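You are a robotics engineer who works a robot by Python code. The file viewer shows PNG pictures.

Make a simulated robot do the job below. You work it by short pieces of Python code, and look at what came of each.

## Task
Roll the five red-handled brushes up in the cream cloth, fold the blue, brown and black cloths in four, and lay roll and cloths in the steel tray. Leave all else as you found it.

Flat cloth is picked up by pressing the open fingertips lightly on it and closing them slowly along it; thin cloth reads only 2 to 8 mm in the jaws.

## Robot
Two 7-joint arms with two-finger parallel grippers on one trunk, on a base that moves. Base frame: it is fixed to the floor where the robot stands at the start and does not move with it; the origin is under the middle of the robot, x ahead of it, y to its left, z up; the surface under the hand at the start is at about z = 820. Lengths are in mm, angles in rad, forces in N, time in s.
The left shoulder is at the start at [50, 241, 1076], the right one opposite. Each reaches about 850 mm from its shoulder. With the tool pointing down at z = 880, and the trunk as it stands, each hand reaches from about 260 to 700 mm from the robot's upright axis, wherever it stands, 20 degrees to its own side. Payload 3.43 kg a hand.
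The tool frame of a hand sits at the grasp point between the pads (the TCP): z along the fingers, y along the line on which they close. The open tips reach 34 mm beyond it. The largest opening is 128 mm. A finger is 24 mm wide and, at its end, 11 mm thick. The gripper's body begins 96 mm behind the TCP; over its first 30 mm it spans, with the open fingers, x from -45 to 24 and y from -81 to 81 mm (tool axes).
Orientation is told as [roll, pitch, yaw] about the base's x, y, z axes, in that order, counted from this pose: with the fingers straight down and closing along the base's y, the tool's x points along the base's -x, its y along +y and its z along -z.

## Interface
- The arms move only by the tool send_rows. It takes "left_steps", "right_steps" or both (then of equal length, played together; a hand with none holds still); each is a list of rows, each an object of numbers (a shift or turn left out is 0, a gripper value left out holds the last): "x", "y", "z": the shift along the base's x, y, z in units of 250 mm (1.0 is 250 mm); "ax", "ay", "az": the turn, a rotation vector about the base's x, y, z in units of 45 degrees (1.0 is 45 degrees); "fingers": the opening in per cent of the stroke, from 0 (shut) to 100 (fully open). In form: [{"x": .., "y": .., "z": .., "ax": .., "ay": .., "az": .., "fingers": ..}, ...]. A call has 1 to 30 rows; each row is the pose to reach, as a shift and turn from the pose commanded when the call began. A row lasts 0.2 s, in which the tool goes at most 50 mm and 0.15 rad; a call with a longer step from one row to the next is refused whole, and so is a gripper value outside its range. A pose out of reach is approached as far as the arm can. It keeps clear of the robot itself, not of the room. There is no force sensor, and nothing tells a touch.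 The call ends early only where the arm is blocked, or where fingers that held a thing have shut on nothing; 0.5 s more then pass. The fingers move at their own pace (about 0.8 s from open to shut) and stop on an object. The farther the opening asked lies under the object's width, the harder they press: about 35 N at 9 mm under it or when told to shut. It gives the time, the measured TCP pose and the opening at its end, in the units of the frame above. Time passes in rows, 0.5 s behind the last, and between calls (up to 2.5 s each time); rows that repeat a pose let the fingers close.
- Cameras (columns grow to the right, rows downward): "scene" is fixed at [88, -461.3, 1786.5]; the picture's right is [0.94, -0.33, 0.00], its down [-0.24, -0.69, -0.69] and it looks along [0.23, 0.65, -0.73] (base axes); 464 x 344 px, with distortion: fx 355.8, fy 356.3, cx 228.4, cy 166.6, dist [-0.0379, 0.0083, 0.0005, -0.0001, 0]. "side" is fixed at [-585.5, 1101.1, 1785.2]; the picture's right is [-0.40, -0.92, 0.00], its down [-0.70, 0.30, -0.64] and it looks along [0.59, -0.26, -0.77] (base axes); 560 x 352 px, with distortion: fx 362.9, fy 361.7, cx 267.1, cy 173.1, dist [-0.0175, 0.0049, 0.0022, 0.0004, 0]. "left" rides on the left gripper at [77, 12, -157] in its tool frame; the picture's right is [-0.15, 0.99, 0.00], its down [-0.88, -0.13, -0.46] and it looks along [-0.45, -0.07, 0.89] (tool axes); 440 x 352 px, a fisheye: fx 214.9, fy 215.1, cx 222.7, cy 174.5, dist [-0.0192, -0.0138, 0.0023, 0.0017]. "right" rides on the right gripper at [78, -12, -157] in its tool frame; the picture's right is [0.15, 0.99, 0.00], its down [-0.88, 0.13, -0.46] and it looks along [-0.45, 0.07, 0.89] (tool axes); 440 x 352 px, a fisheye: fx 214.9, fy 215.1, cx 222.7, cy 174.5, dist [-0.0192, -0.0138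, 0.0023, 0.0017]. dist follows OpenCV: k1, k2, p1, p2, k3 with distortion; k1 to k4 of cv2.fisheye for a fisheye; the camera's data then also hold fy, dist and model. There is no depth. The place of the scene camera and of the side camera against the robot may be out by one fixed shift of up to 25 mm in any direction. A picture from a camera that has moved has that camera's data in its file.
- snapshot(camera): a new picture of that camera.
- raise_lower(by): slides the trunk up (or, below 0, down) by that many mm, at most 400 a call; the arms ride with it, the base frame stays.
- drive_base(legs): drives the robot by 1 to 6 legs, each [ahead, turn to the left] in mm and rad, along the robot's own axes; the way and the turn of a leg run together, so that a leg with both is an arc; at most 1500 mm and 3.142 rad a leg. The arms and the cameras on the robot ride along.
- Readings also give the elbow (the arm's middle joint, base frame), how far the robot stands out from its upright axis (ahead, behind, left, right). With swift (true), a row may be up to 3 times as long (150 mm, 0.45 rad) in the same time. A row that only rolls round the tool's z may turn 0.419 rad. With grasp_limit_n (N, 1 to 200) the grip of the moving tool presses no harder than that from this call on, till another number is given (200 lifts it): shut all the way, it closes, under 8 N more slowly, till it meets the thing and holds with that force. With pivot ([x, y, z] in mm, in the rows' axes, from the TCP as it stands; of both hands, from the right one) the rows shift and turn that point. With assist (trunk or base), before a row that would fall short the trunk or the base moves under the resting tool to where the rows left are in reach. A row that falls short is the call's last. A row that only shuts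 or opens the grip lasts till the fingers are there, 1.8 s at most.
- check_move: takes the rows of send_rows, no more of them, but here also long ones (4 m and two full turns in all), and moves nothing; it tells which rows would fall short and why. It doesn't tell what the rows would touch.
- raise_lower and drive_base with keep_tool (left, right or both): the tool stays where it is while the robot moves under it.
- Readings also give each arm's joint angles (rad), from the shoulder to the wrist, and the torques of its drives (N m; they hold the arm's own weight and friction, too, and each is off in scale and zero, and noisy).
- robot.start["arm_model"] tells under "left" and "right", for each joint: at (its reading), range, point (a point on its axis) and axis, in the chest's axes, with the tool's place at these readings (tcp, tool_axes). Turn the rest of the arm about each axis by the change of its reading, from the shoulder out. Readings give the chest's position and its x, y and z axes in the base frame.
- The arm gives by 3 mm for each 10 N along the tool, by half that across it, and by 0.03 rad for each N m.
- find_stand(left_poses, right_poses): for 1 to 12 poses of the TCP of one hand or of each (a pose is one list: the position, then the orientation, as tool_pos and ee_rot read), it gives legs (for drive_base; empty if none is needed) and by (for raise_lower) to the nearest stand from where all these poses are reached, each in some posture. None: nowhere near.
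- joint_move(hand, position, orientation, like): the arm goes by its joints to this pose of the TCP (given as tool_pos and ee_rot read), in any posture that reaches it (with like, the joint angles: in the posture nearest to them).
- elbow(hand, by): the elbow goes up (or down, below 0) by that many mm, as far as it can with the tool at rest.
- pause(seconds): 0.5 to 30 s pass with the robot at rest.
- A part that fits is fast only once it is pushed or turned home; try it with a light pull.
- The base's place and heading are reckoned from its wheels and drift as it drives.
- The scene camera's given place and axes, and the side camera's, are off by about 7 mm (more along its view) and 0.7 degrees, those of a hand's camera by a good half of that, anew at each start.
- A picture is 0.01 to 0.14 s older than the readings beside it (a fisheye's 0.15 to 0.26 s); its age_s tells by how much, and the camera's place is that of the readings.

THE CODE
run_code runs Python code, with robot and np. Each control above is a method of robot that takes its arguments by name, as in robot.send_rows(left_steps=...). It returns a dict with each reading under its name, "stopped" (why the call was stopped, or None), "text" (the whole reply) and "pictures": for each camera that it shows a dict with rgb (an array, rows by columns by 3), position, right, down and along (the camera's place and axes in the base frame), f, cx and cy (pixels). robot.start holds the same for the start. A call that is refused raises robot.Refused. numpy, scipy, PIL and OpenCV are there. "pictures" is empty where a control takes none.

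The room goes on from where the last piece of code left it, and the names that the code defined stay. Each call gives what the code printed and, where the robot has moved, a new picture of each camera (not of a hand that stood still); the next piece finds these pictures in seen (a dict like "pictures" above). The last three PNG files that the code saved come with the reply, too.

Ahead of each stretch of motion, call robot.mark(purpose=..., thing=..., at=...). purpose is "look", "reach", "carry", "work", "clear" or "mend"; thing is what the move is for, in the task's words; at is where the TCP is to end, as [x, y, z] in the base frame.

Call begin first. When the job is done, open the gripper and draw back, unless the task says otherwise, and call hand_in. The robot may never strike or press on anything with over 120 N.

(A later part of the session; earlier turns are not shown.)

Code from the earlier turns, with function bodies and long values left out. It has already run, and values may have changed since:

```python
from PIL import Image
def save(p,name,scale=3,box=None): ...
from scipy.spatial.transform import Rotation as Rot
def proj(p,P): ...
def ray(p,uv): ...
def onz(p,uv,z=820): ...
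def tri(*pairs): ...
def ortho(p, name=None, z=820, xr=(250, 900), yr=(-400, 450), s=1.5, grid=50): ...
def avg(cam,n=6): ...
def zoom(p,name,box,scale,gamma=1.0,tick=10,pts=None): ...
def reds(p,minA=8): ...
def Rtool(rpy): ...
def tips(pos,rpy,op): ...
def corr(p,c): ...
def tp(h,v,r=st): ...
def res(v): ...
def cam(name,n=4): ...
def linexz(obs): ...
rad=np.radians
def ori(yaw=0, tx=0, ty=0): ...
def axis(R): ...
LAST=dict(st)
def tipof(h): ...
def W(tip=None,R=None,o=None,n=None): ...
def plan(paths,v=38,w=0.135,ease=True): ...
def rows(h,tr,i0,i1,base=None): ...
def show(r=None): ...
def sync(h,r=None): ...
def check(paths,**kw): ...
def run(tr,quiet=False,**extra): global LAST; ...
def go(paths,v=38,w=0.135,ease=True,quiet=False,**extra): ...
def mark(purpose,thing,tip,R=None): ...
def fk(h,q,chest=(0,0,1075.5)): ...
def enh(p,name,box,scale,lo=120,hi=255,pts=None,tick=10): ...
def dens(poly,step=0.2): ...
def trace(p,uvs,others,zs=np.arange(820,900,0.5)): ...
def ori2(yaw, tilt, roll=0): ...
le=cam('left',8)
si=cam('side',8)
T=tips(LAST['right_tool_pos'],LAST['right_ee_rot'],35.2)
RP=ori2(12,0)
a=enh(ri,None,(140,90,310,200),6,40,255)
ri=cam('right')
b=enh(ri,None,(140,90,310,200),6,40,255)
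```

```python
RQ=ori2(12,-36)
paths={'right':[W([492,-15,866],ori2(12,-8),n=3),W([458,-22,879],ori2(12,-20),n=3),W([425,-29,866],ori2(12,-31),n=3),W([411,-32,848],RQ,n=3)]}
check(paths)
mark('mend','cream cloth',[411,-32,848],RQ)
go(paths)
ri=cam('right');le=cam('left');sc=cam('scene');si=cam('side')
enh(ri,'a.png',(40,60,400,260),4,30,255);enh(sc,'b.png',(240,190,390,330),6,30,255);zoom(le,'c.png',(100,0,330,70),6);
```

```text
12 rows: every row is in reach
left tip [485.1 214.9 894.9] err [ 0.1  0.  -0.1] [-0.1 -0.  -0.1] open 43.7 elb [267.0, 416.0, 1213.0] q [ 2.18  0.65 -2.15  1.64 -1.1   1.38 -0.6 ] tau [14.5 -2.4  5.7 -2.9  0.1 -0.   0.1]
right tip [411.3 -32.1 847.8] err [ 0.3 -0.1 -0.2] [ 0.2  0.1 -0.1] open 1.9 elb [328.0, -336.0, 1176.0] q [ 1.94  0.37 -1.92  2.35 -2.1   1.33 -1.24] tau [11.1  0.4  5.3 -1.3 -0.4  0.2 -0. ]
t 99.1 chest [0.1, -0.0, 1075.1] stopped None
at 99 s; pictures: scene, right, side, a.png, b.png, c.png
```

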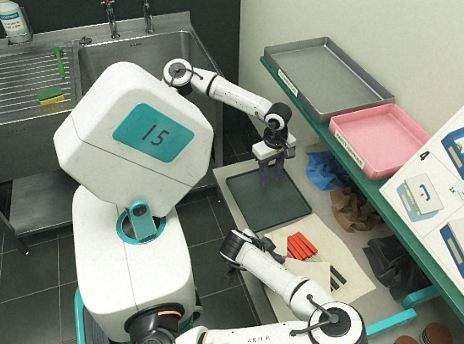

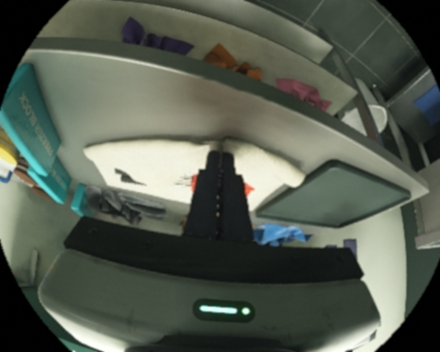

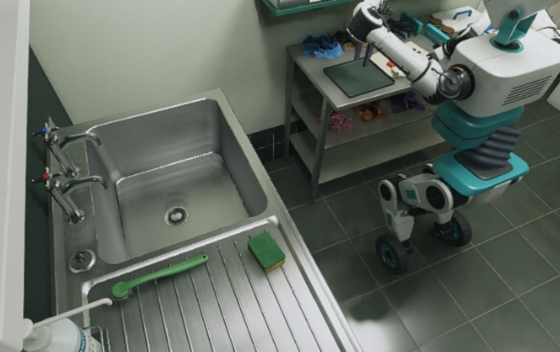

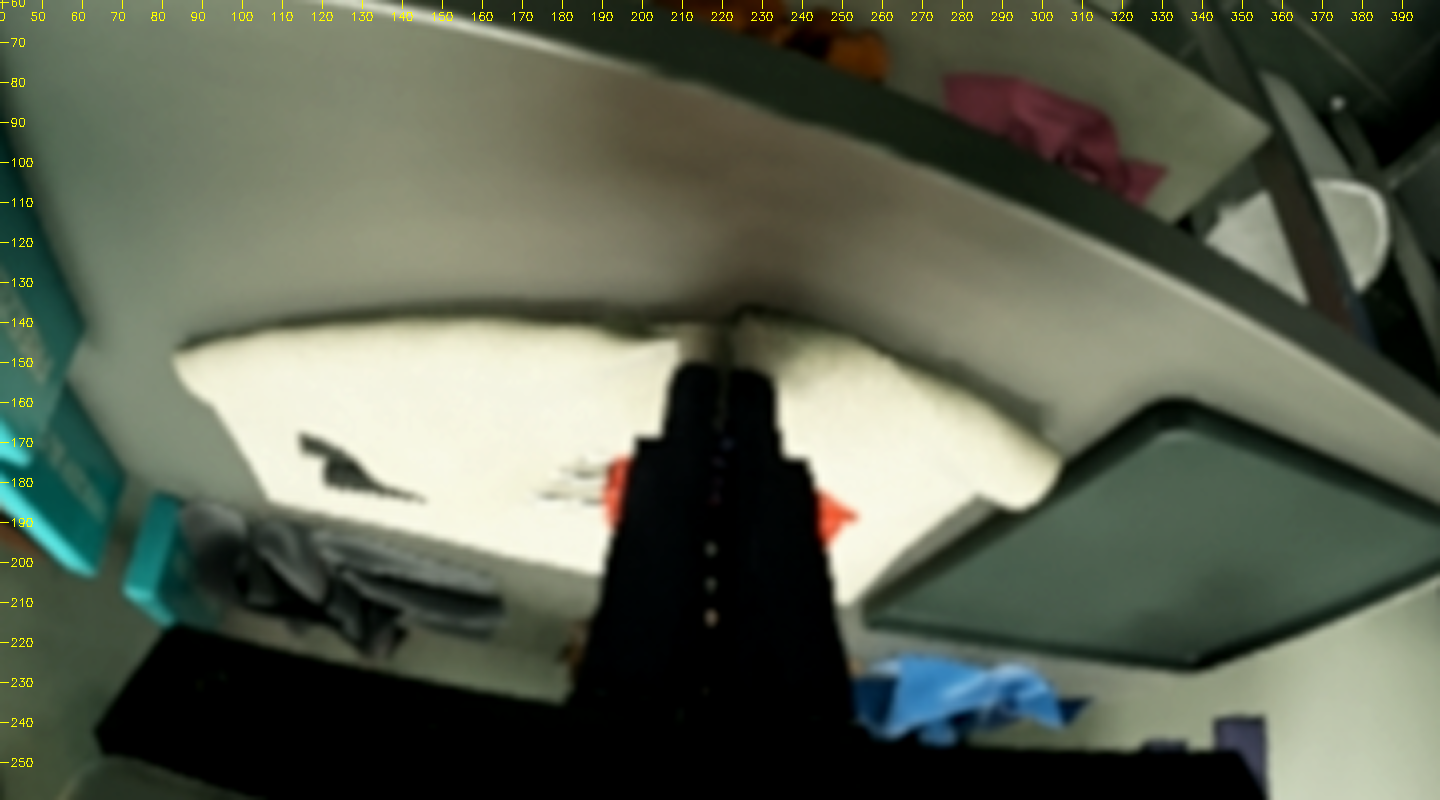

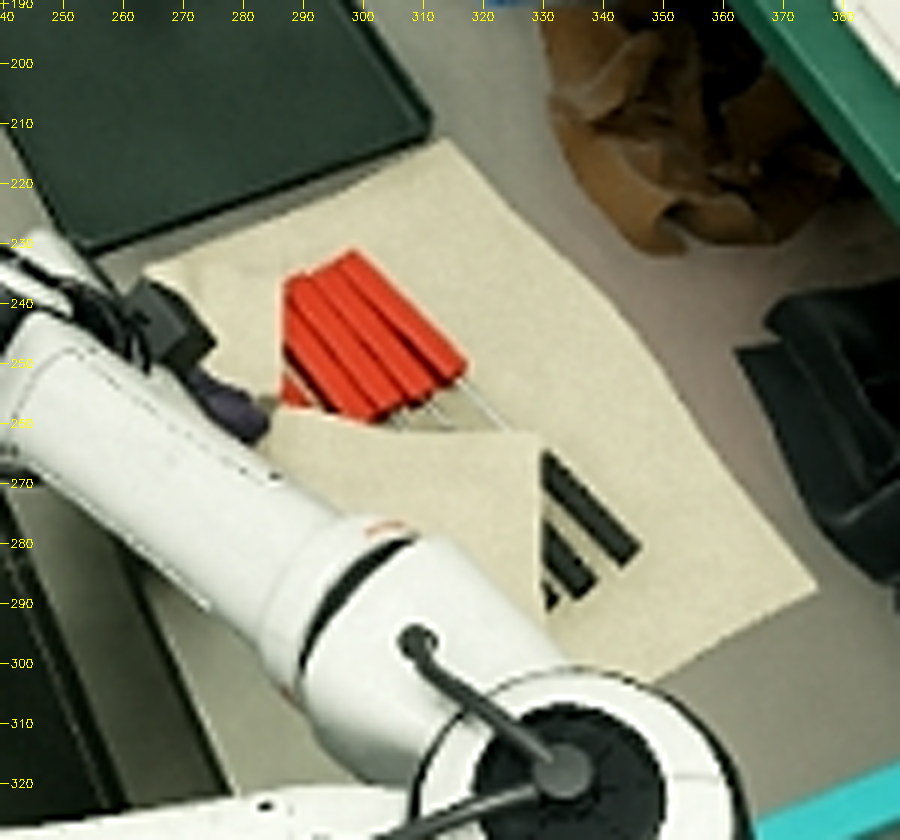

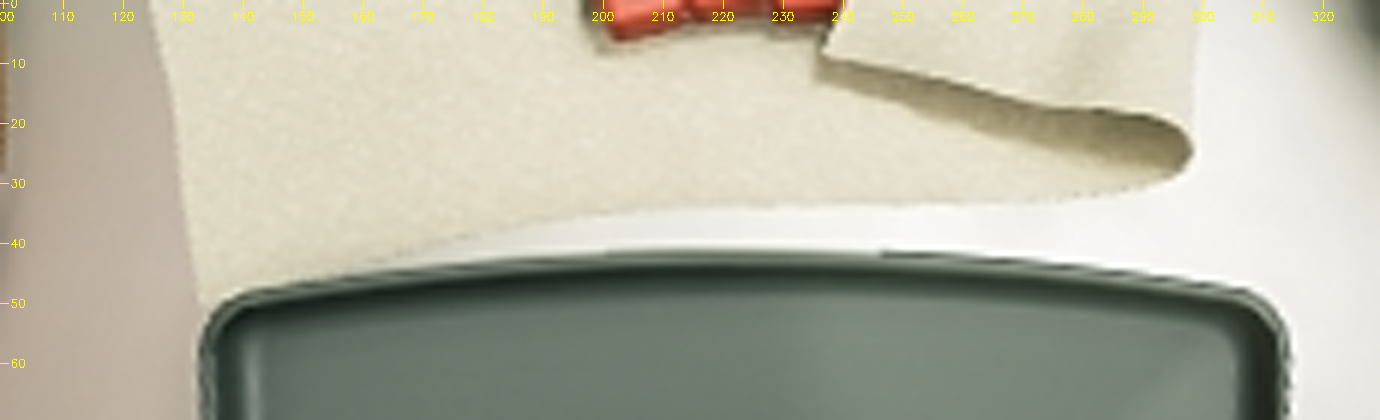

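```python
ri=cam('right',8);le=cam('left',8);sc=cam('scene',8);si=cam('side',8)
print('left corner',tri((le,(236.7,9)),(sc,(286.8,237))))
print('left fold',tri((le,(298,24.5)),(sc,(263.5,235)),(ri,(305,175))))
for z in (830,838,846): print('right corner',onz(sc,(330,261.8),z).round())
enh(ri,'a.png',(70,120,320,220),6,170,255);enh(si,'b.png',(360,25,440,85),14,40,230)
ortho(sc,'c.png',z=837,xr=(380,660),yr=(-220,110),s=4,grid=20);
```

```text
left corner (array([473.2,  45.1, 818.7]), [2.2, 2.2])
left fold (array([401.8,  64.3, 842.1]), [0.2, 1.5, 1.6])
right corner [552. -81. 830.]
right corner [548. -84. 838.]
right corner [544. -87. 846.]
at 99 s; pictures: a.png, b.png, c.png
```

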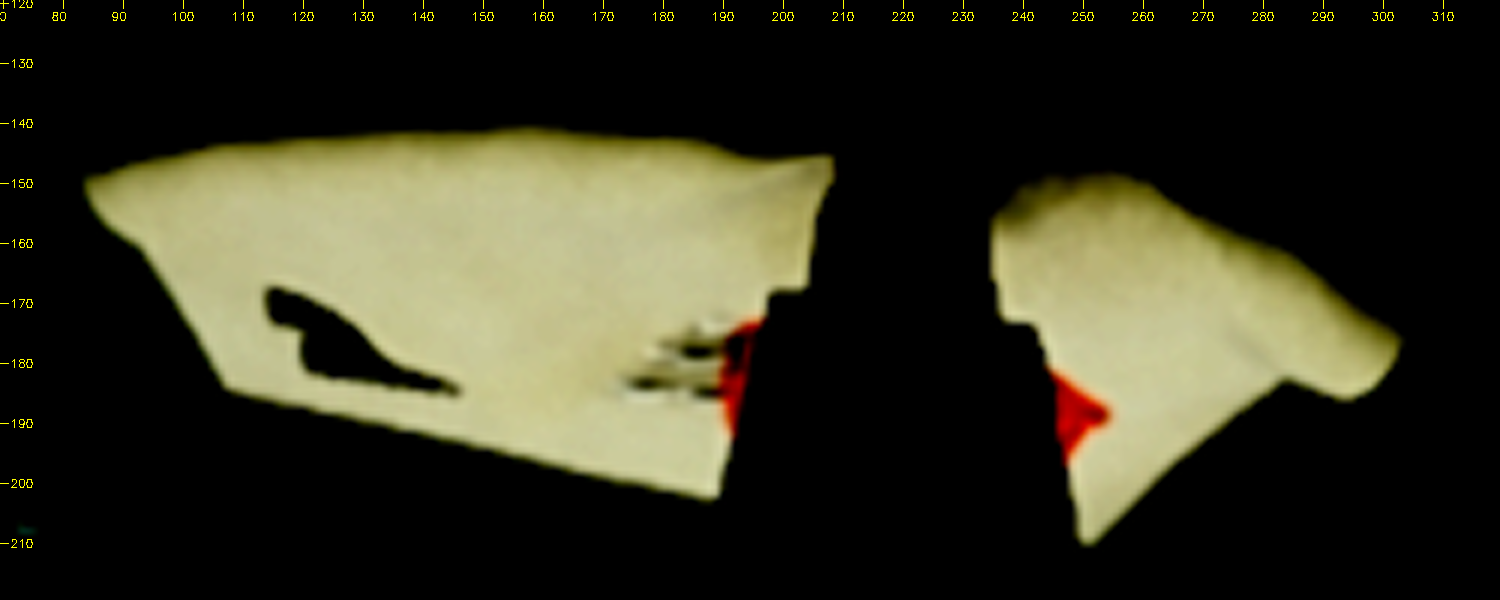

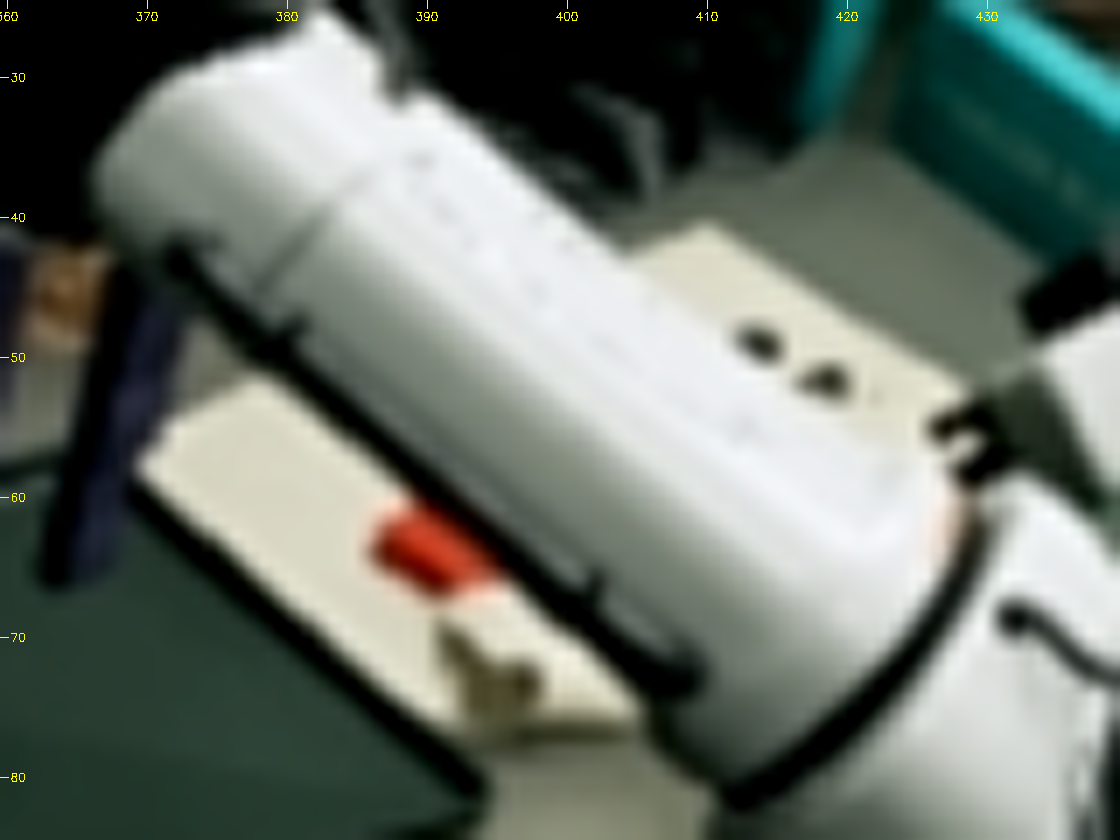

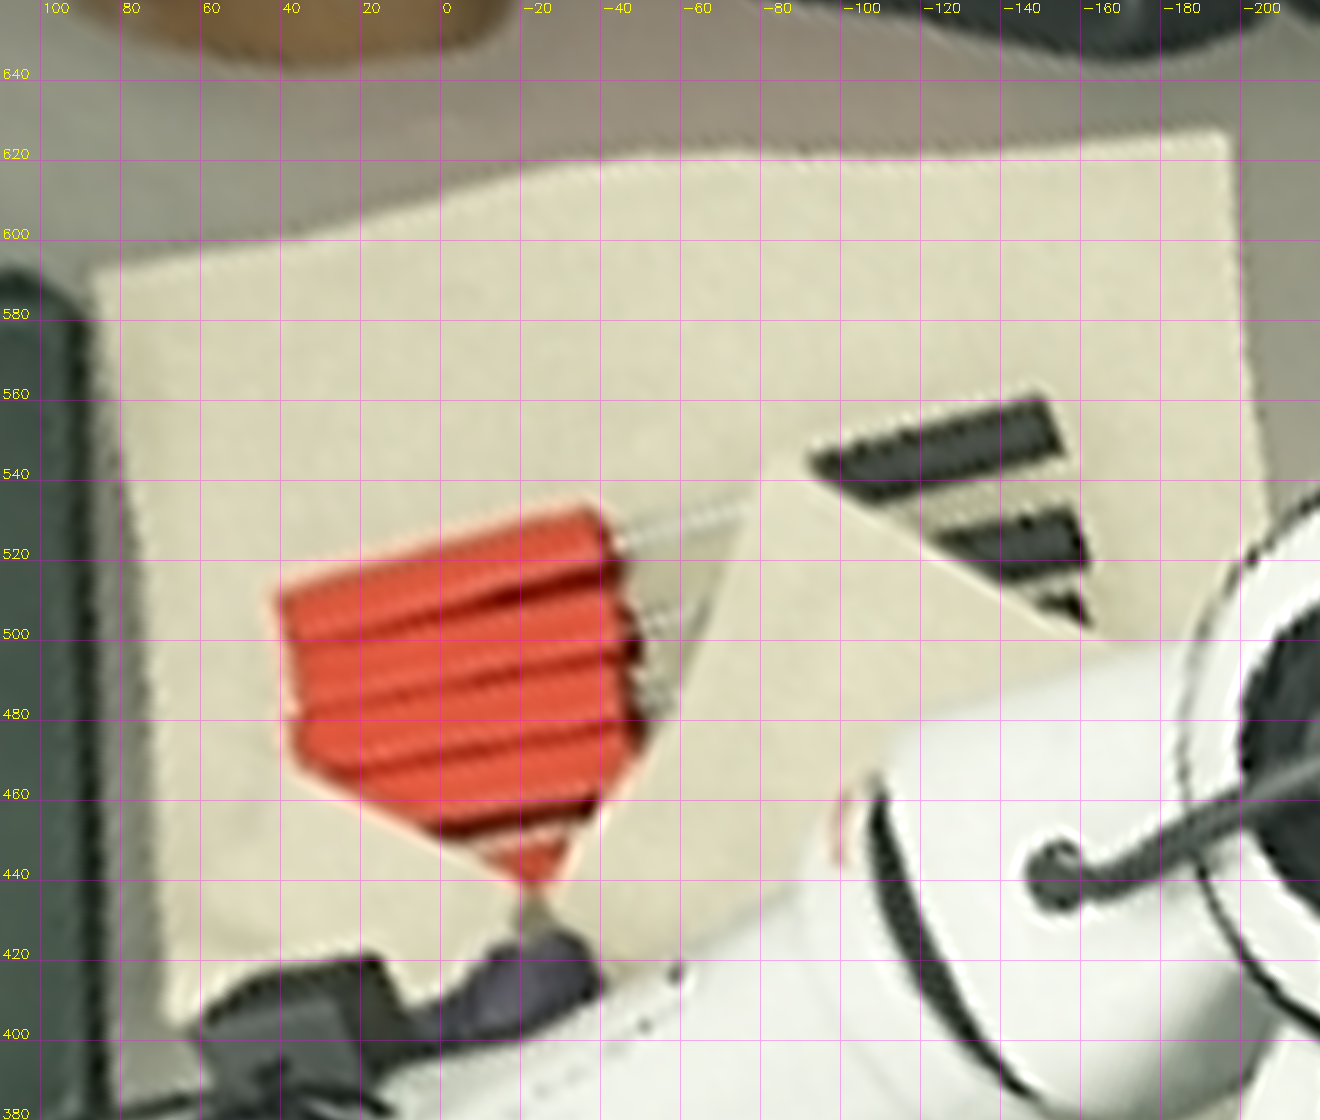

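```python
RQ2=ori2(10,-20)
pa={'right':[W([372,-38,838],RQ2,n=6)]}
check(pa)
mark('mend','cream cloth',[372,-38,838],RQ2)
go(pa,quiet=True)
mark('mend','cream cloth',[480,-110,885],ori(-80))
paths={'right':[W(o=24,n=3),W([378,-48,882],ori2(0,-12),30,n=3),W([430,-110,895],ori2(-45,-4),38),W([470,-120,890],ori(-80),42)],
       'left':[W(),W(),W([460,180,895],ori(100),42),W([440,140,893],ori(100),40)]}
check(paths);go(paths)
ri=cam('right',6);le=cam('left',6);sc=cam('scene',6)
a=ortho(le,None,z=837,xr=(340,620),yr=(-220,110),s=2.3,grid=20);b=ortho(ri,None,z=837,xr=(340,620),yr=(-220,110),s=2.3,grid=20)
Image.fromarray(np.hstack([a,b])).save('a.png');enh(ri,'b.png',(100,0,360,200),5,60,255);enh(le,'c.png',(100,0,360,140),5,60,255);
```

```text
6 rows: every row is in reach
17 rows: every row is in reach
left tip [440.2 139.9 893.2] err [ 0.1 -0.2  0.2] [ 0.1 -0.1 -0.1] open 40.7 elb [277.0, 383.0, 1234.0] q [ 2.22  0.53 -2.12  1.79 -1.06  1.3  -0.36] tau [13.3 -0.8  5.6 -3.3  0.1  0.   0.1]
right tip [ 469.8 -120.6  890.1] err [-0.2 -0.6  0.1] [-0.  -0.  -0.2] open 41.8 elb [309.0, -373.0, 1186.0] q [ 1.99  0.5  -1.87  1.64 -1.21  1.46 -0.68] tau [15.  -0.4  6.2 -1.9  0.  -0.   0. ]
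t 105.6 chest [0.1, -0.1, 1076.0] stopped None
at 106 s; pictures: scene, right, left, side, a.png, b.png, c.png
```

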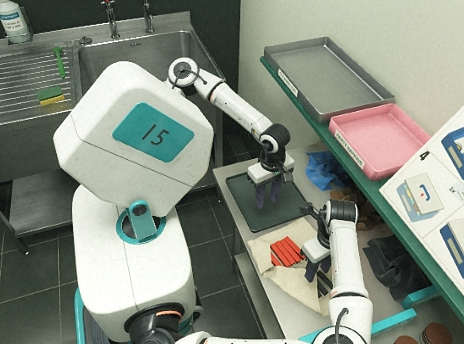

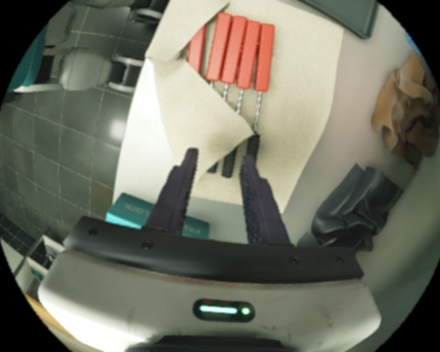

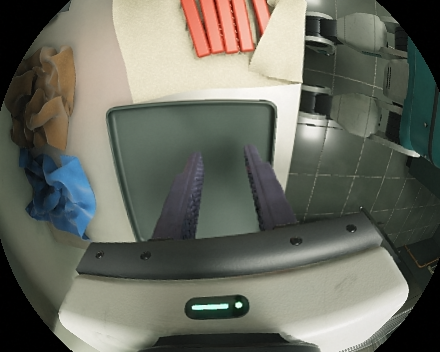

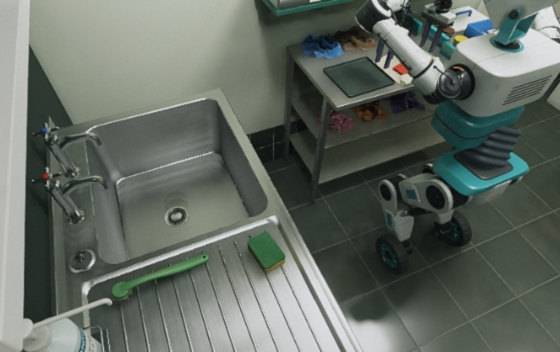

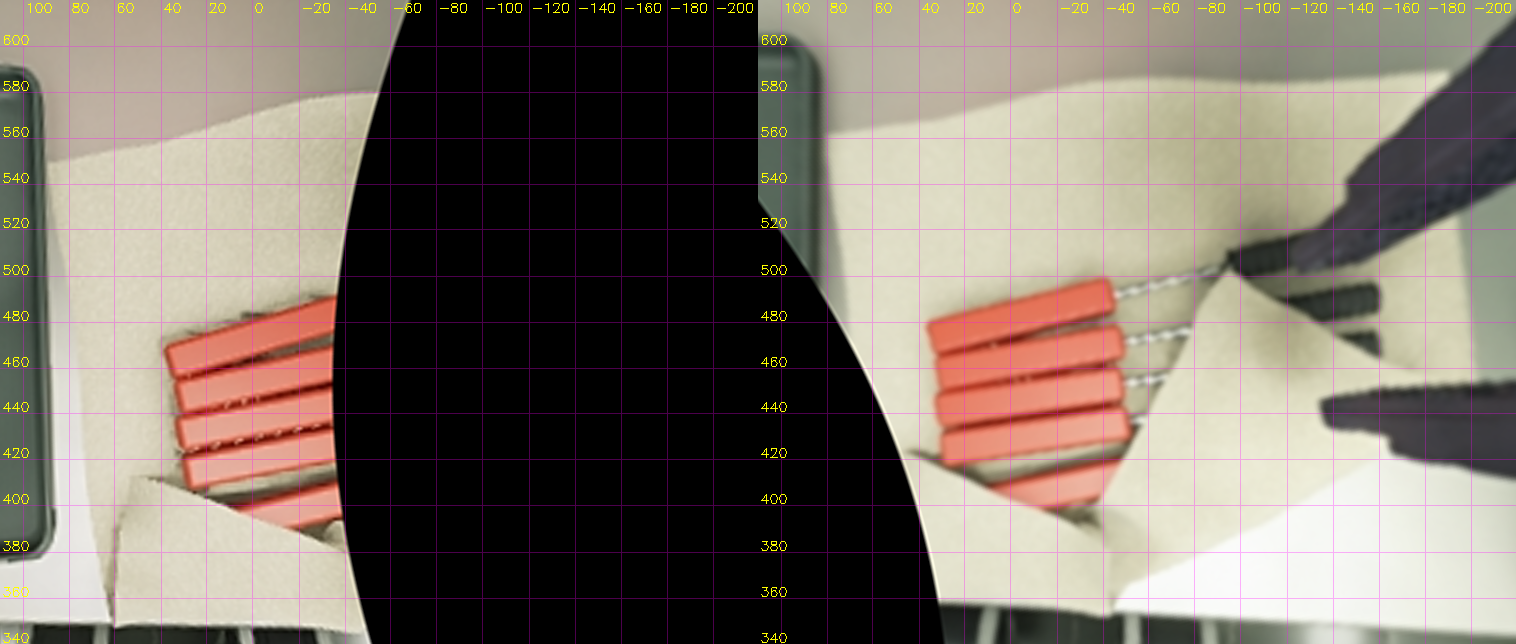

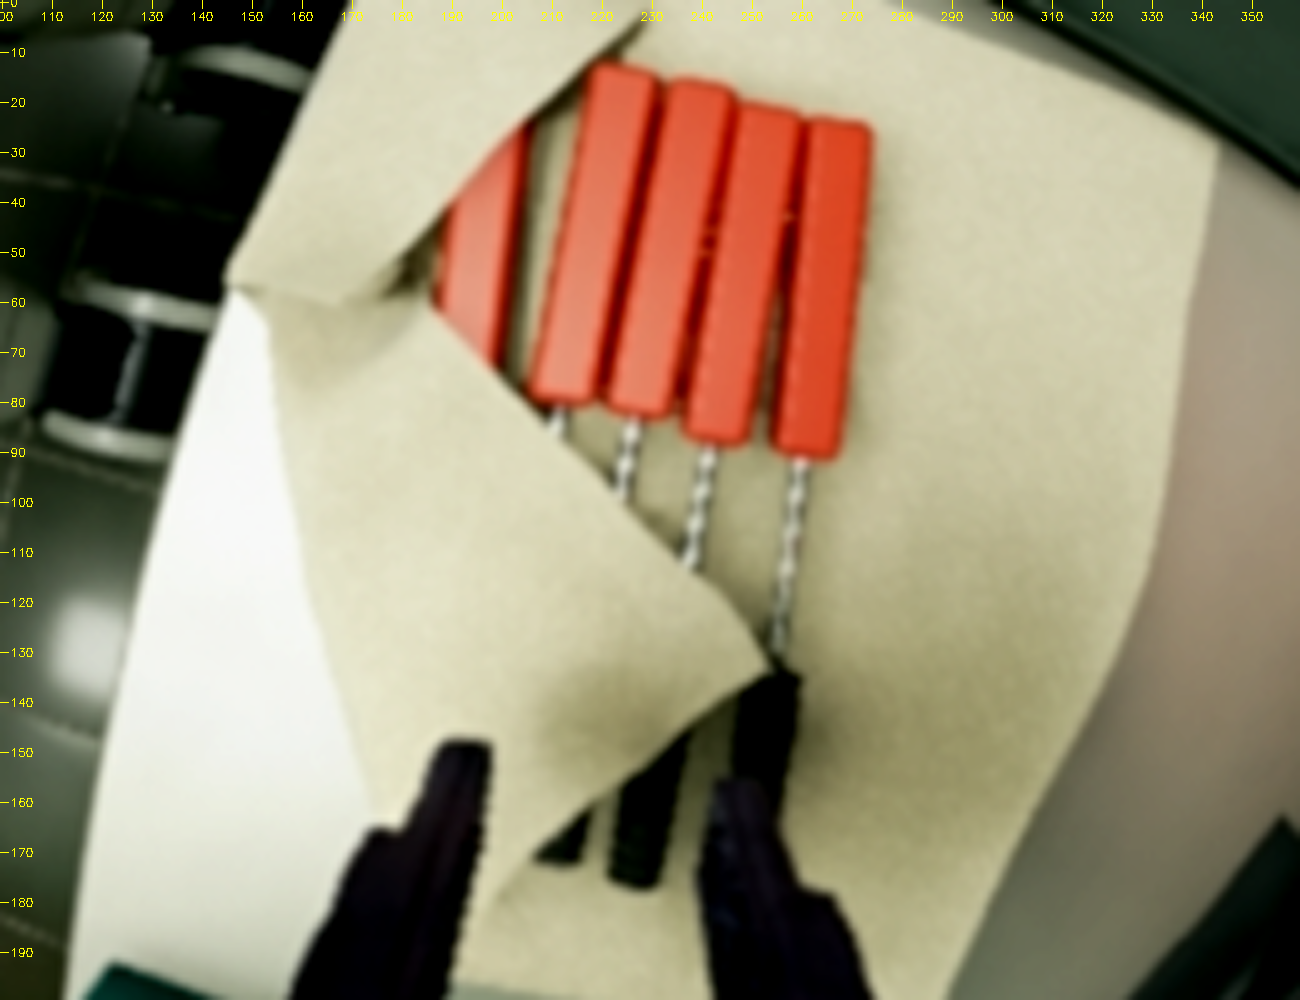

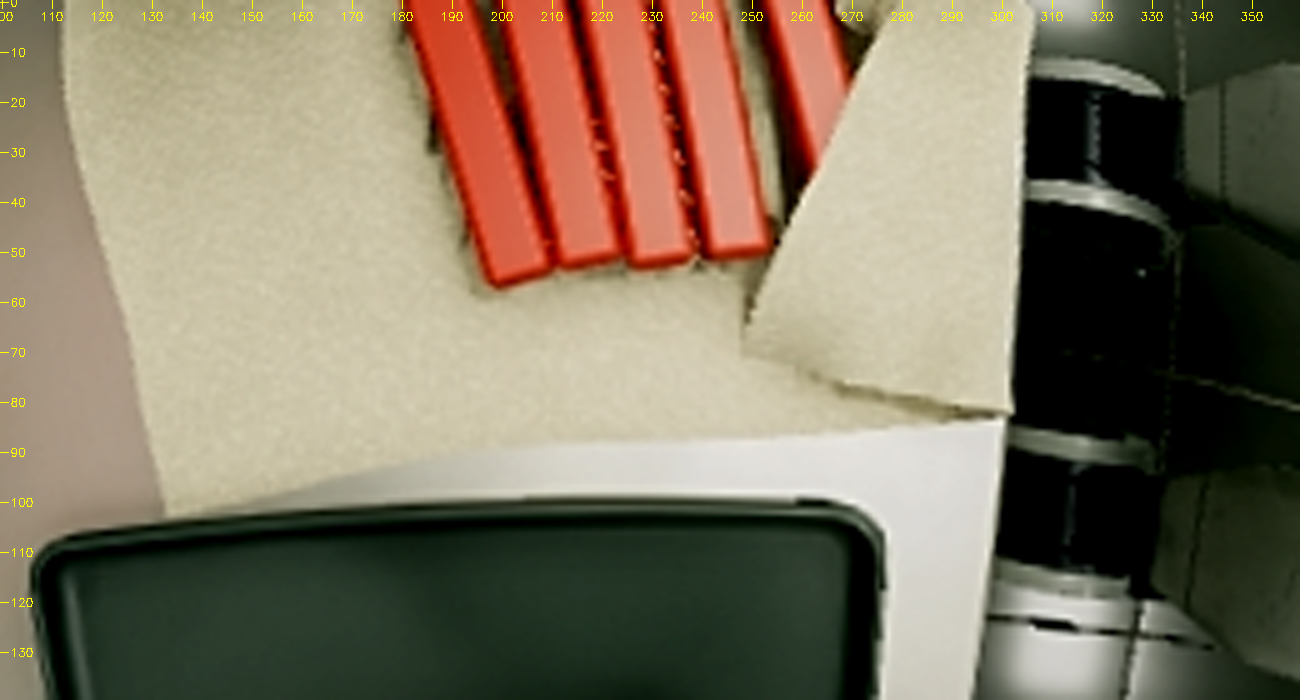

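```python
ri2=cam('right',6);le=cam('left',6);sc=cam('scene',6)
print(np.abs(ri2['rgb'].astype(int)-ri['rgb']).mean(),ri2['age_s'],ri2['position'],ri['position']);ri=ri2
a=ortho(sc,None,z=837,xr=(340,620),yr=(-220,110),s=2.3,grid=20);b=ortho(ri,None,z=837,xr=(340,620),yr=(-220,110),s=2.3,grid=20)
Image.fromarray(np.hstack([a,b])).save('a.png')
```

```text
0.581129476584022 0.188 [ 445.17754929  -40.79542552 1081.86777284] [ 445.17754929  -40.79542552 1081.86777284]
at 106 s; pictures: a.png
```

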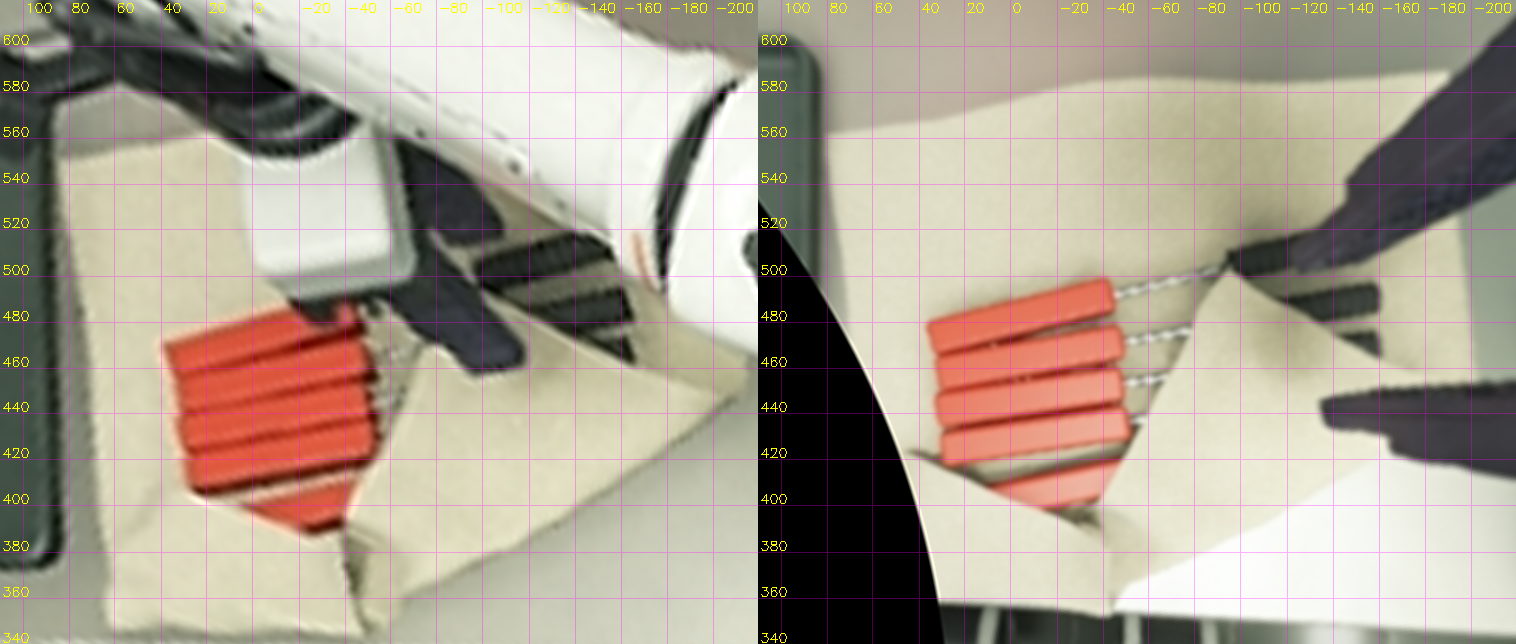

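```python
def settle(s=0.5):
    global LAST
    LAST=robot.pause(seconds=s);return LAST
settle()
ri=cam('right',6);si=cam('side',6)
ortho(ri,'a.png',z=835,xr=(380,560),yr=(-200,40),s=5,grid=10);enh(ri,'b.png',(170,50,290,190),8,60,255);
```

```text
at 106 s; pictures: scene, side, a.png, b.png
```

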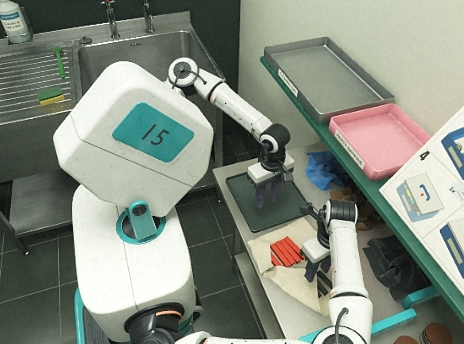

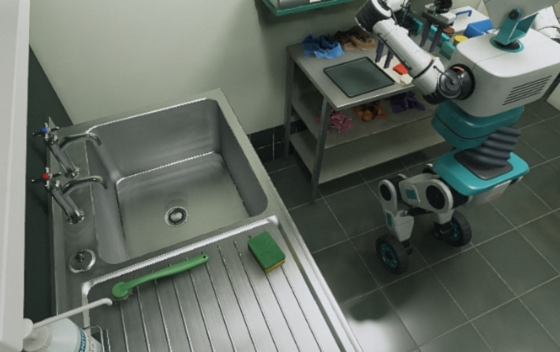

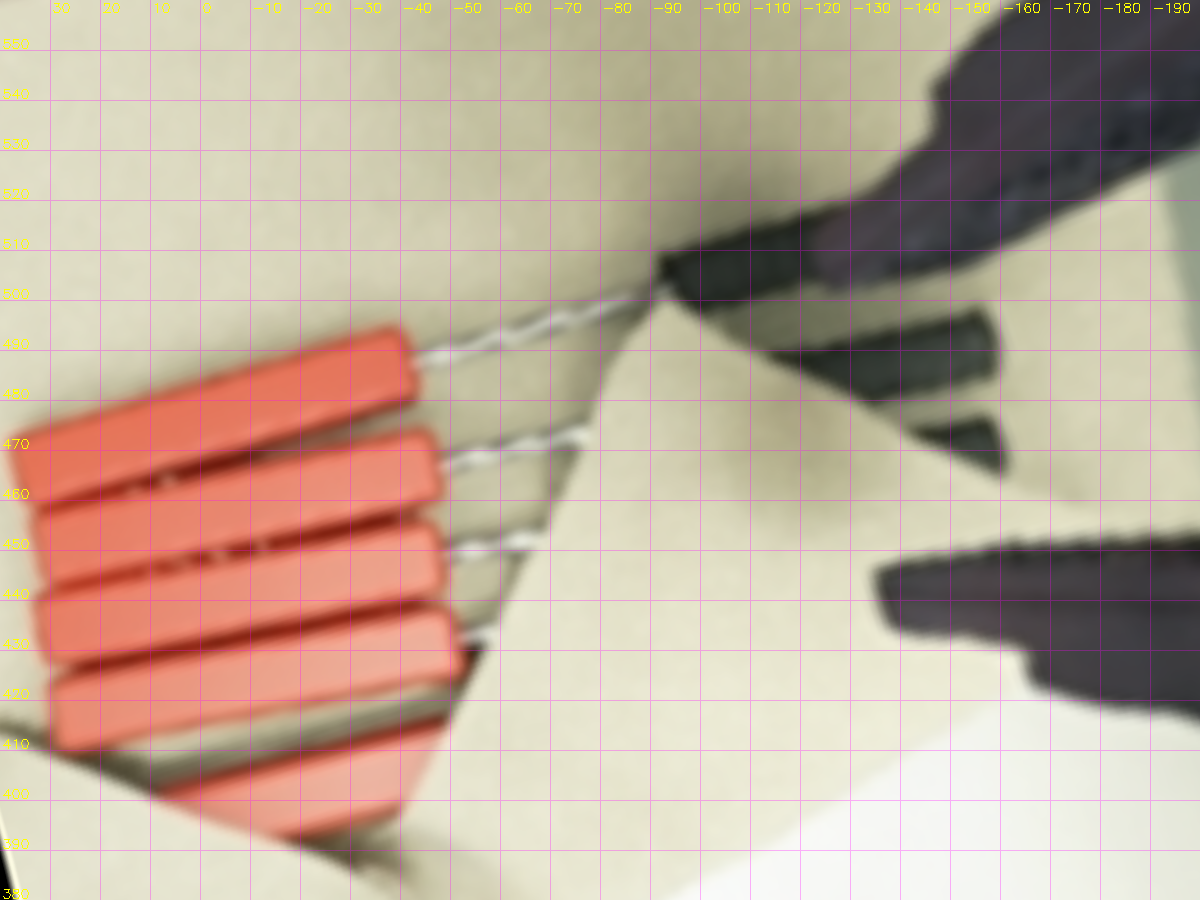

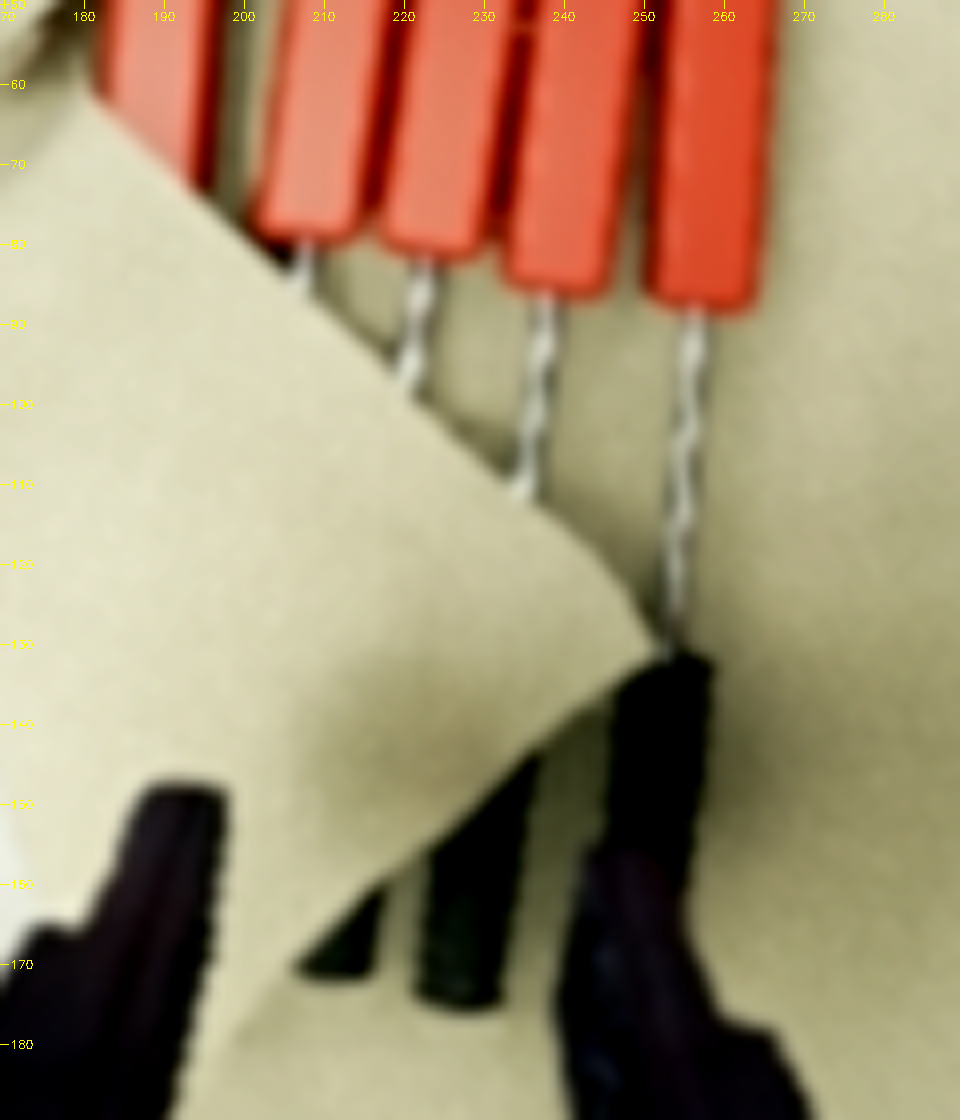

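```python
mark('mend','cream cloth',[463,-84,832.6],ori(-80))
go({'right':[W([465,-86,856],ori(-80),37,n=3),W([465,-84,832.6],n=4),W([462,-84.5,832.6],o=0,n=8),W(n=1)]})
ri=cam('right');enh(ri,'a.png',(140,60,310,200),6,40,255);
```

```text
left tip [440.1 140.2 893.2] err [0.1 0.2 0.2] [ 0.   0.  -0.1] open 40.7 elb [277.0, 383.0, 1233.0] q [ 2.22  0.53 -2.12  1.79 -1.06  1.3  -0.36] tau [13.9 -1.   5.4 -3.   0.1 -0.   0. ]
right tip [461.9 -84.8 833.4] err [-0.2 -0.1  0.8] [-0.3 -0.2 -0.2] open 1.8 elb [329.0, -347.0, 1163.0] q [ 1.89  0.41 -1.9   1.66 -1.29  1.36 -0.57] tau [13.9  0.4  5.8 -1.5  0.3 -0.  -0. ]
t 116.1 chest [-0.1, 0.0, 1076.0] stopped None
at 116 s; pictures: scene, right, side, a.png
```

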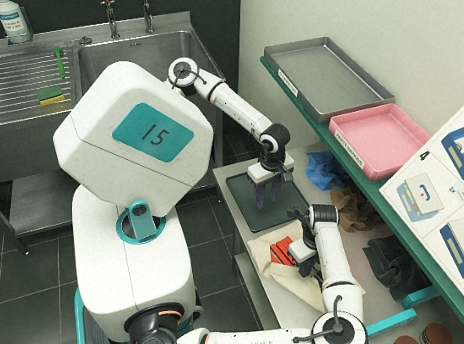

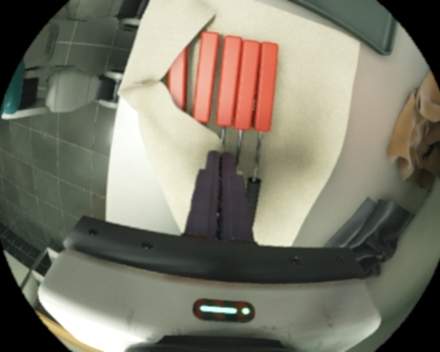

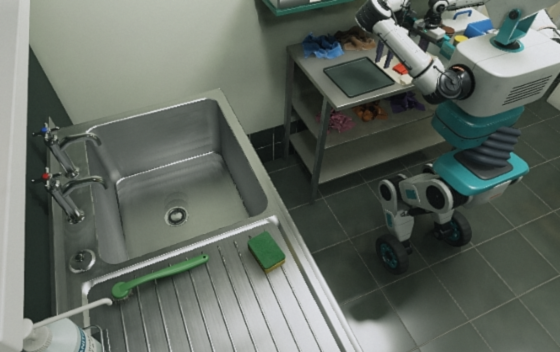

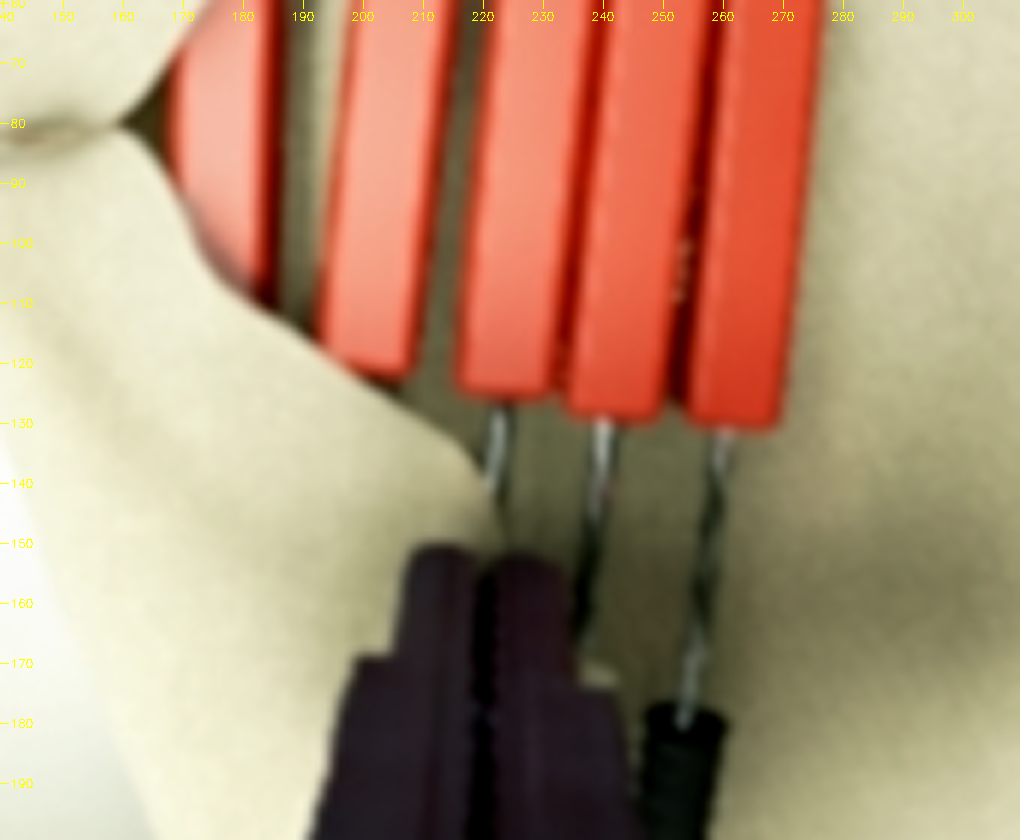

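```python
mark('mend','cream cloth',[412,-150,848],ori(-132))
go({'right':[W([460,-90,851],ori(-84),n=3),W([440,-125,857],ori(-108),n=4),W([412,-150,848],ori(-132),n=5),W(n=1)]})
ri=cam('right');le=cam('left');sc=cam('scene');enh(ri,'a.png',(100,0,400,240),4,40,255)
ortho(ri,'b.png',z=837,xr=(340,600),yr=(-220,80),s=4,grid=20);
```

```text
left tip [440.2 140.2 893.1] err [0.2 0.2 0.1] [ 0.   0.  -0.1] open 40.7 elb [277.0, 383.0, 1233.0] q [ 2.22  0.53 -2.12  1.79 -1.06  1.3  -0.36] tau [13.8 -1.3  5.5 -3.   0.  -0.   0. ]
right tip [ 412.4 -150.   848.2] err [ 0.4 -0.1  0.2] [0.2 0.  0.1] open 1.8 elb [283.0, -412.0, 1191.0] q [ 2.07  0.64 -2.03  1.95 -1.25  1.3   0.33] tau [12.8 -0.3  5.8 -1.9  0.  -0.1  0. ]
t 119.0 chest [0.0, 0.0, 1075.6] stopped None
at 119 s; pictures: scene, right, side, a.png, b.png
```

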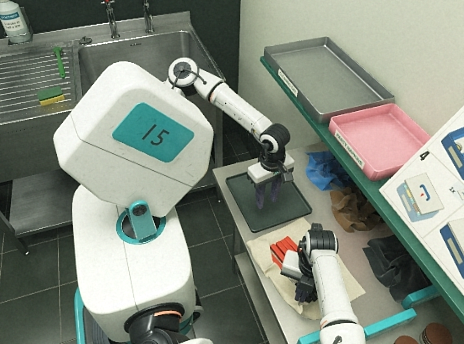

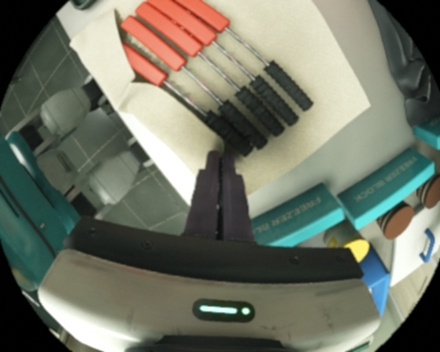

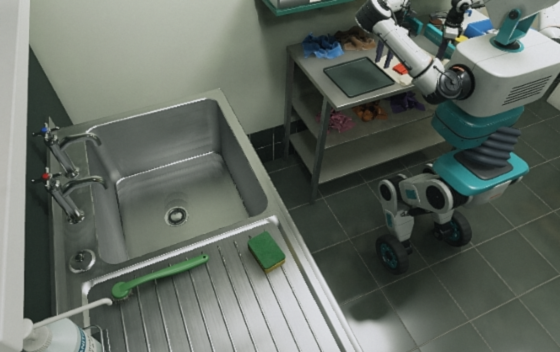

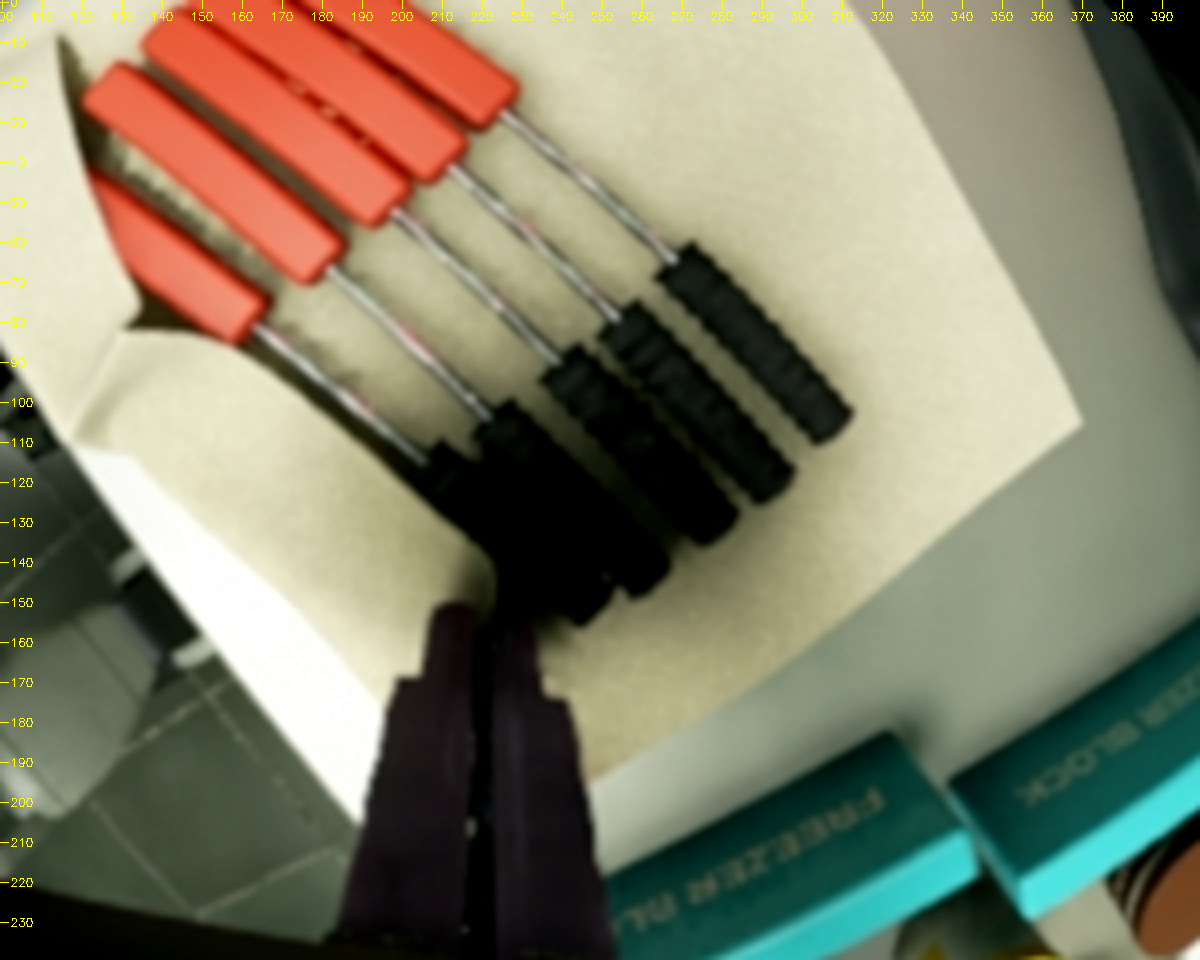

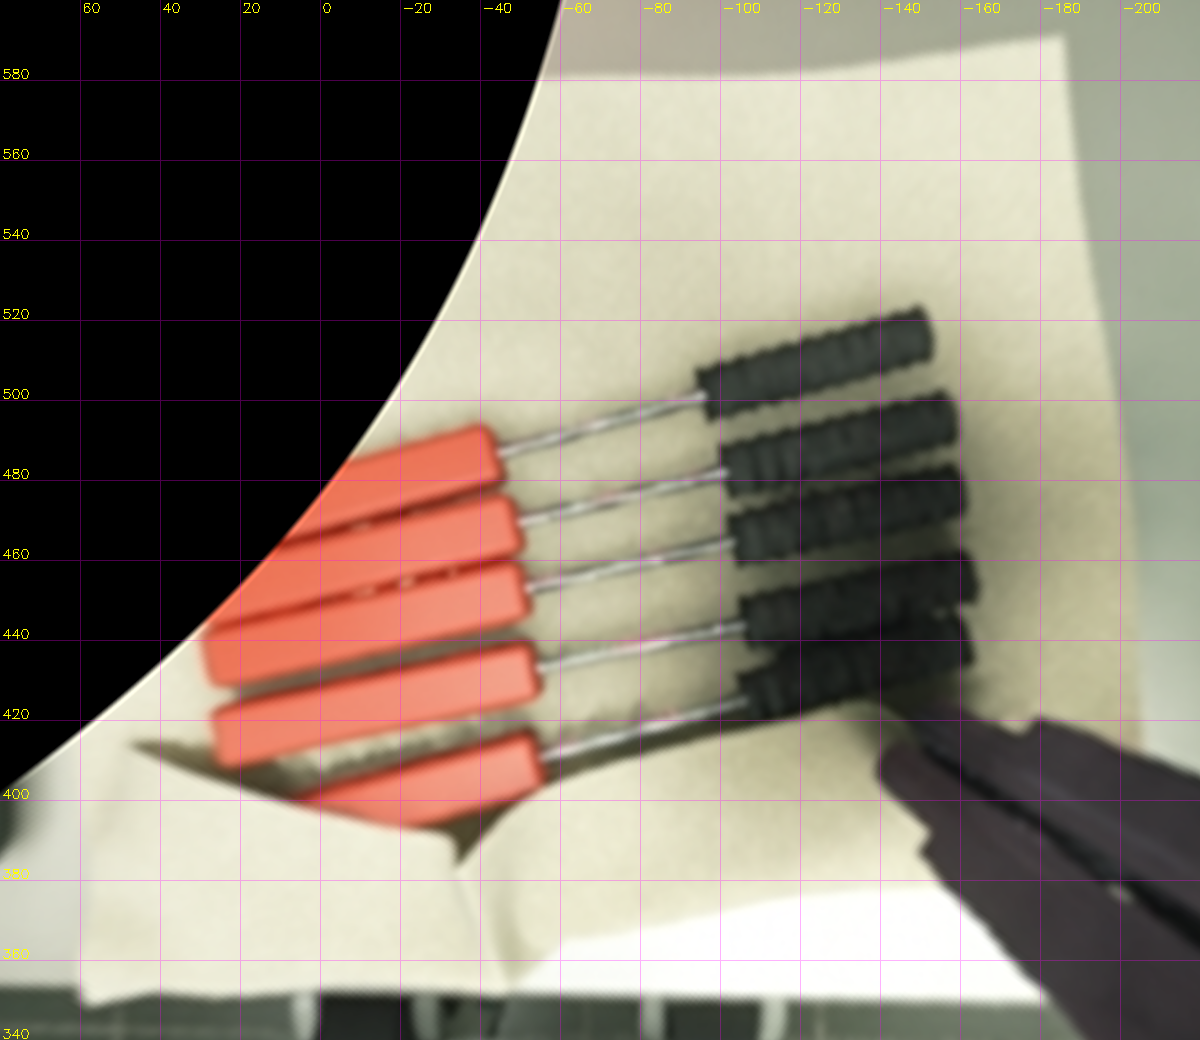

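```python
RRl=Rot.from_euler('x',rad(18))*ori(-132)
RW=ori2(103,-20*-1)  # lean away from the camera side
print(axis(RW),axis(RRl))
paths={'left':[W([470,40,885],ori2(102,12),50),W([496.8,-71,850],RW,52),W(n=1)],'right':[W([405,-154,850],RRl),W(),W()]}
check(paths)
```

```text
[ 0.07693779 -0.33325419 -0.93969262] [-2.77555756e-17  3.09016994e-01 -9.51056516e-01]
9 rows: every row is in reach
at 119 s; pictures: scene, side
```

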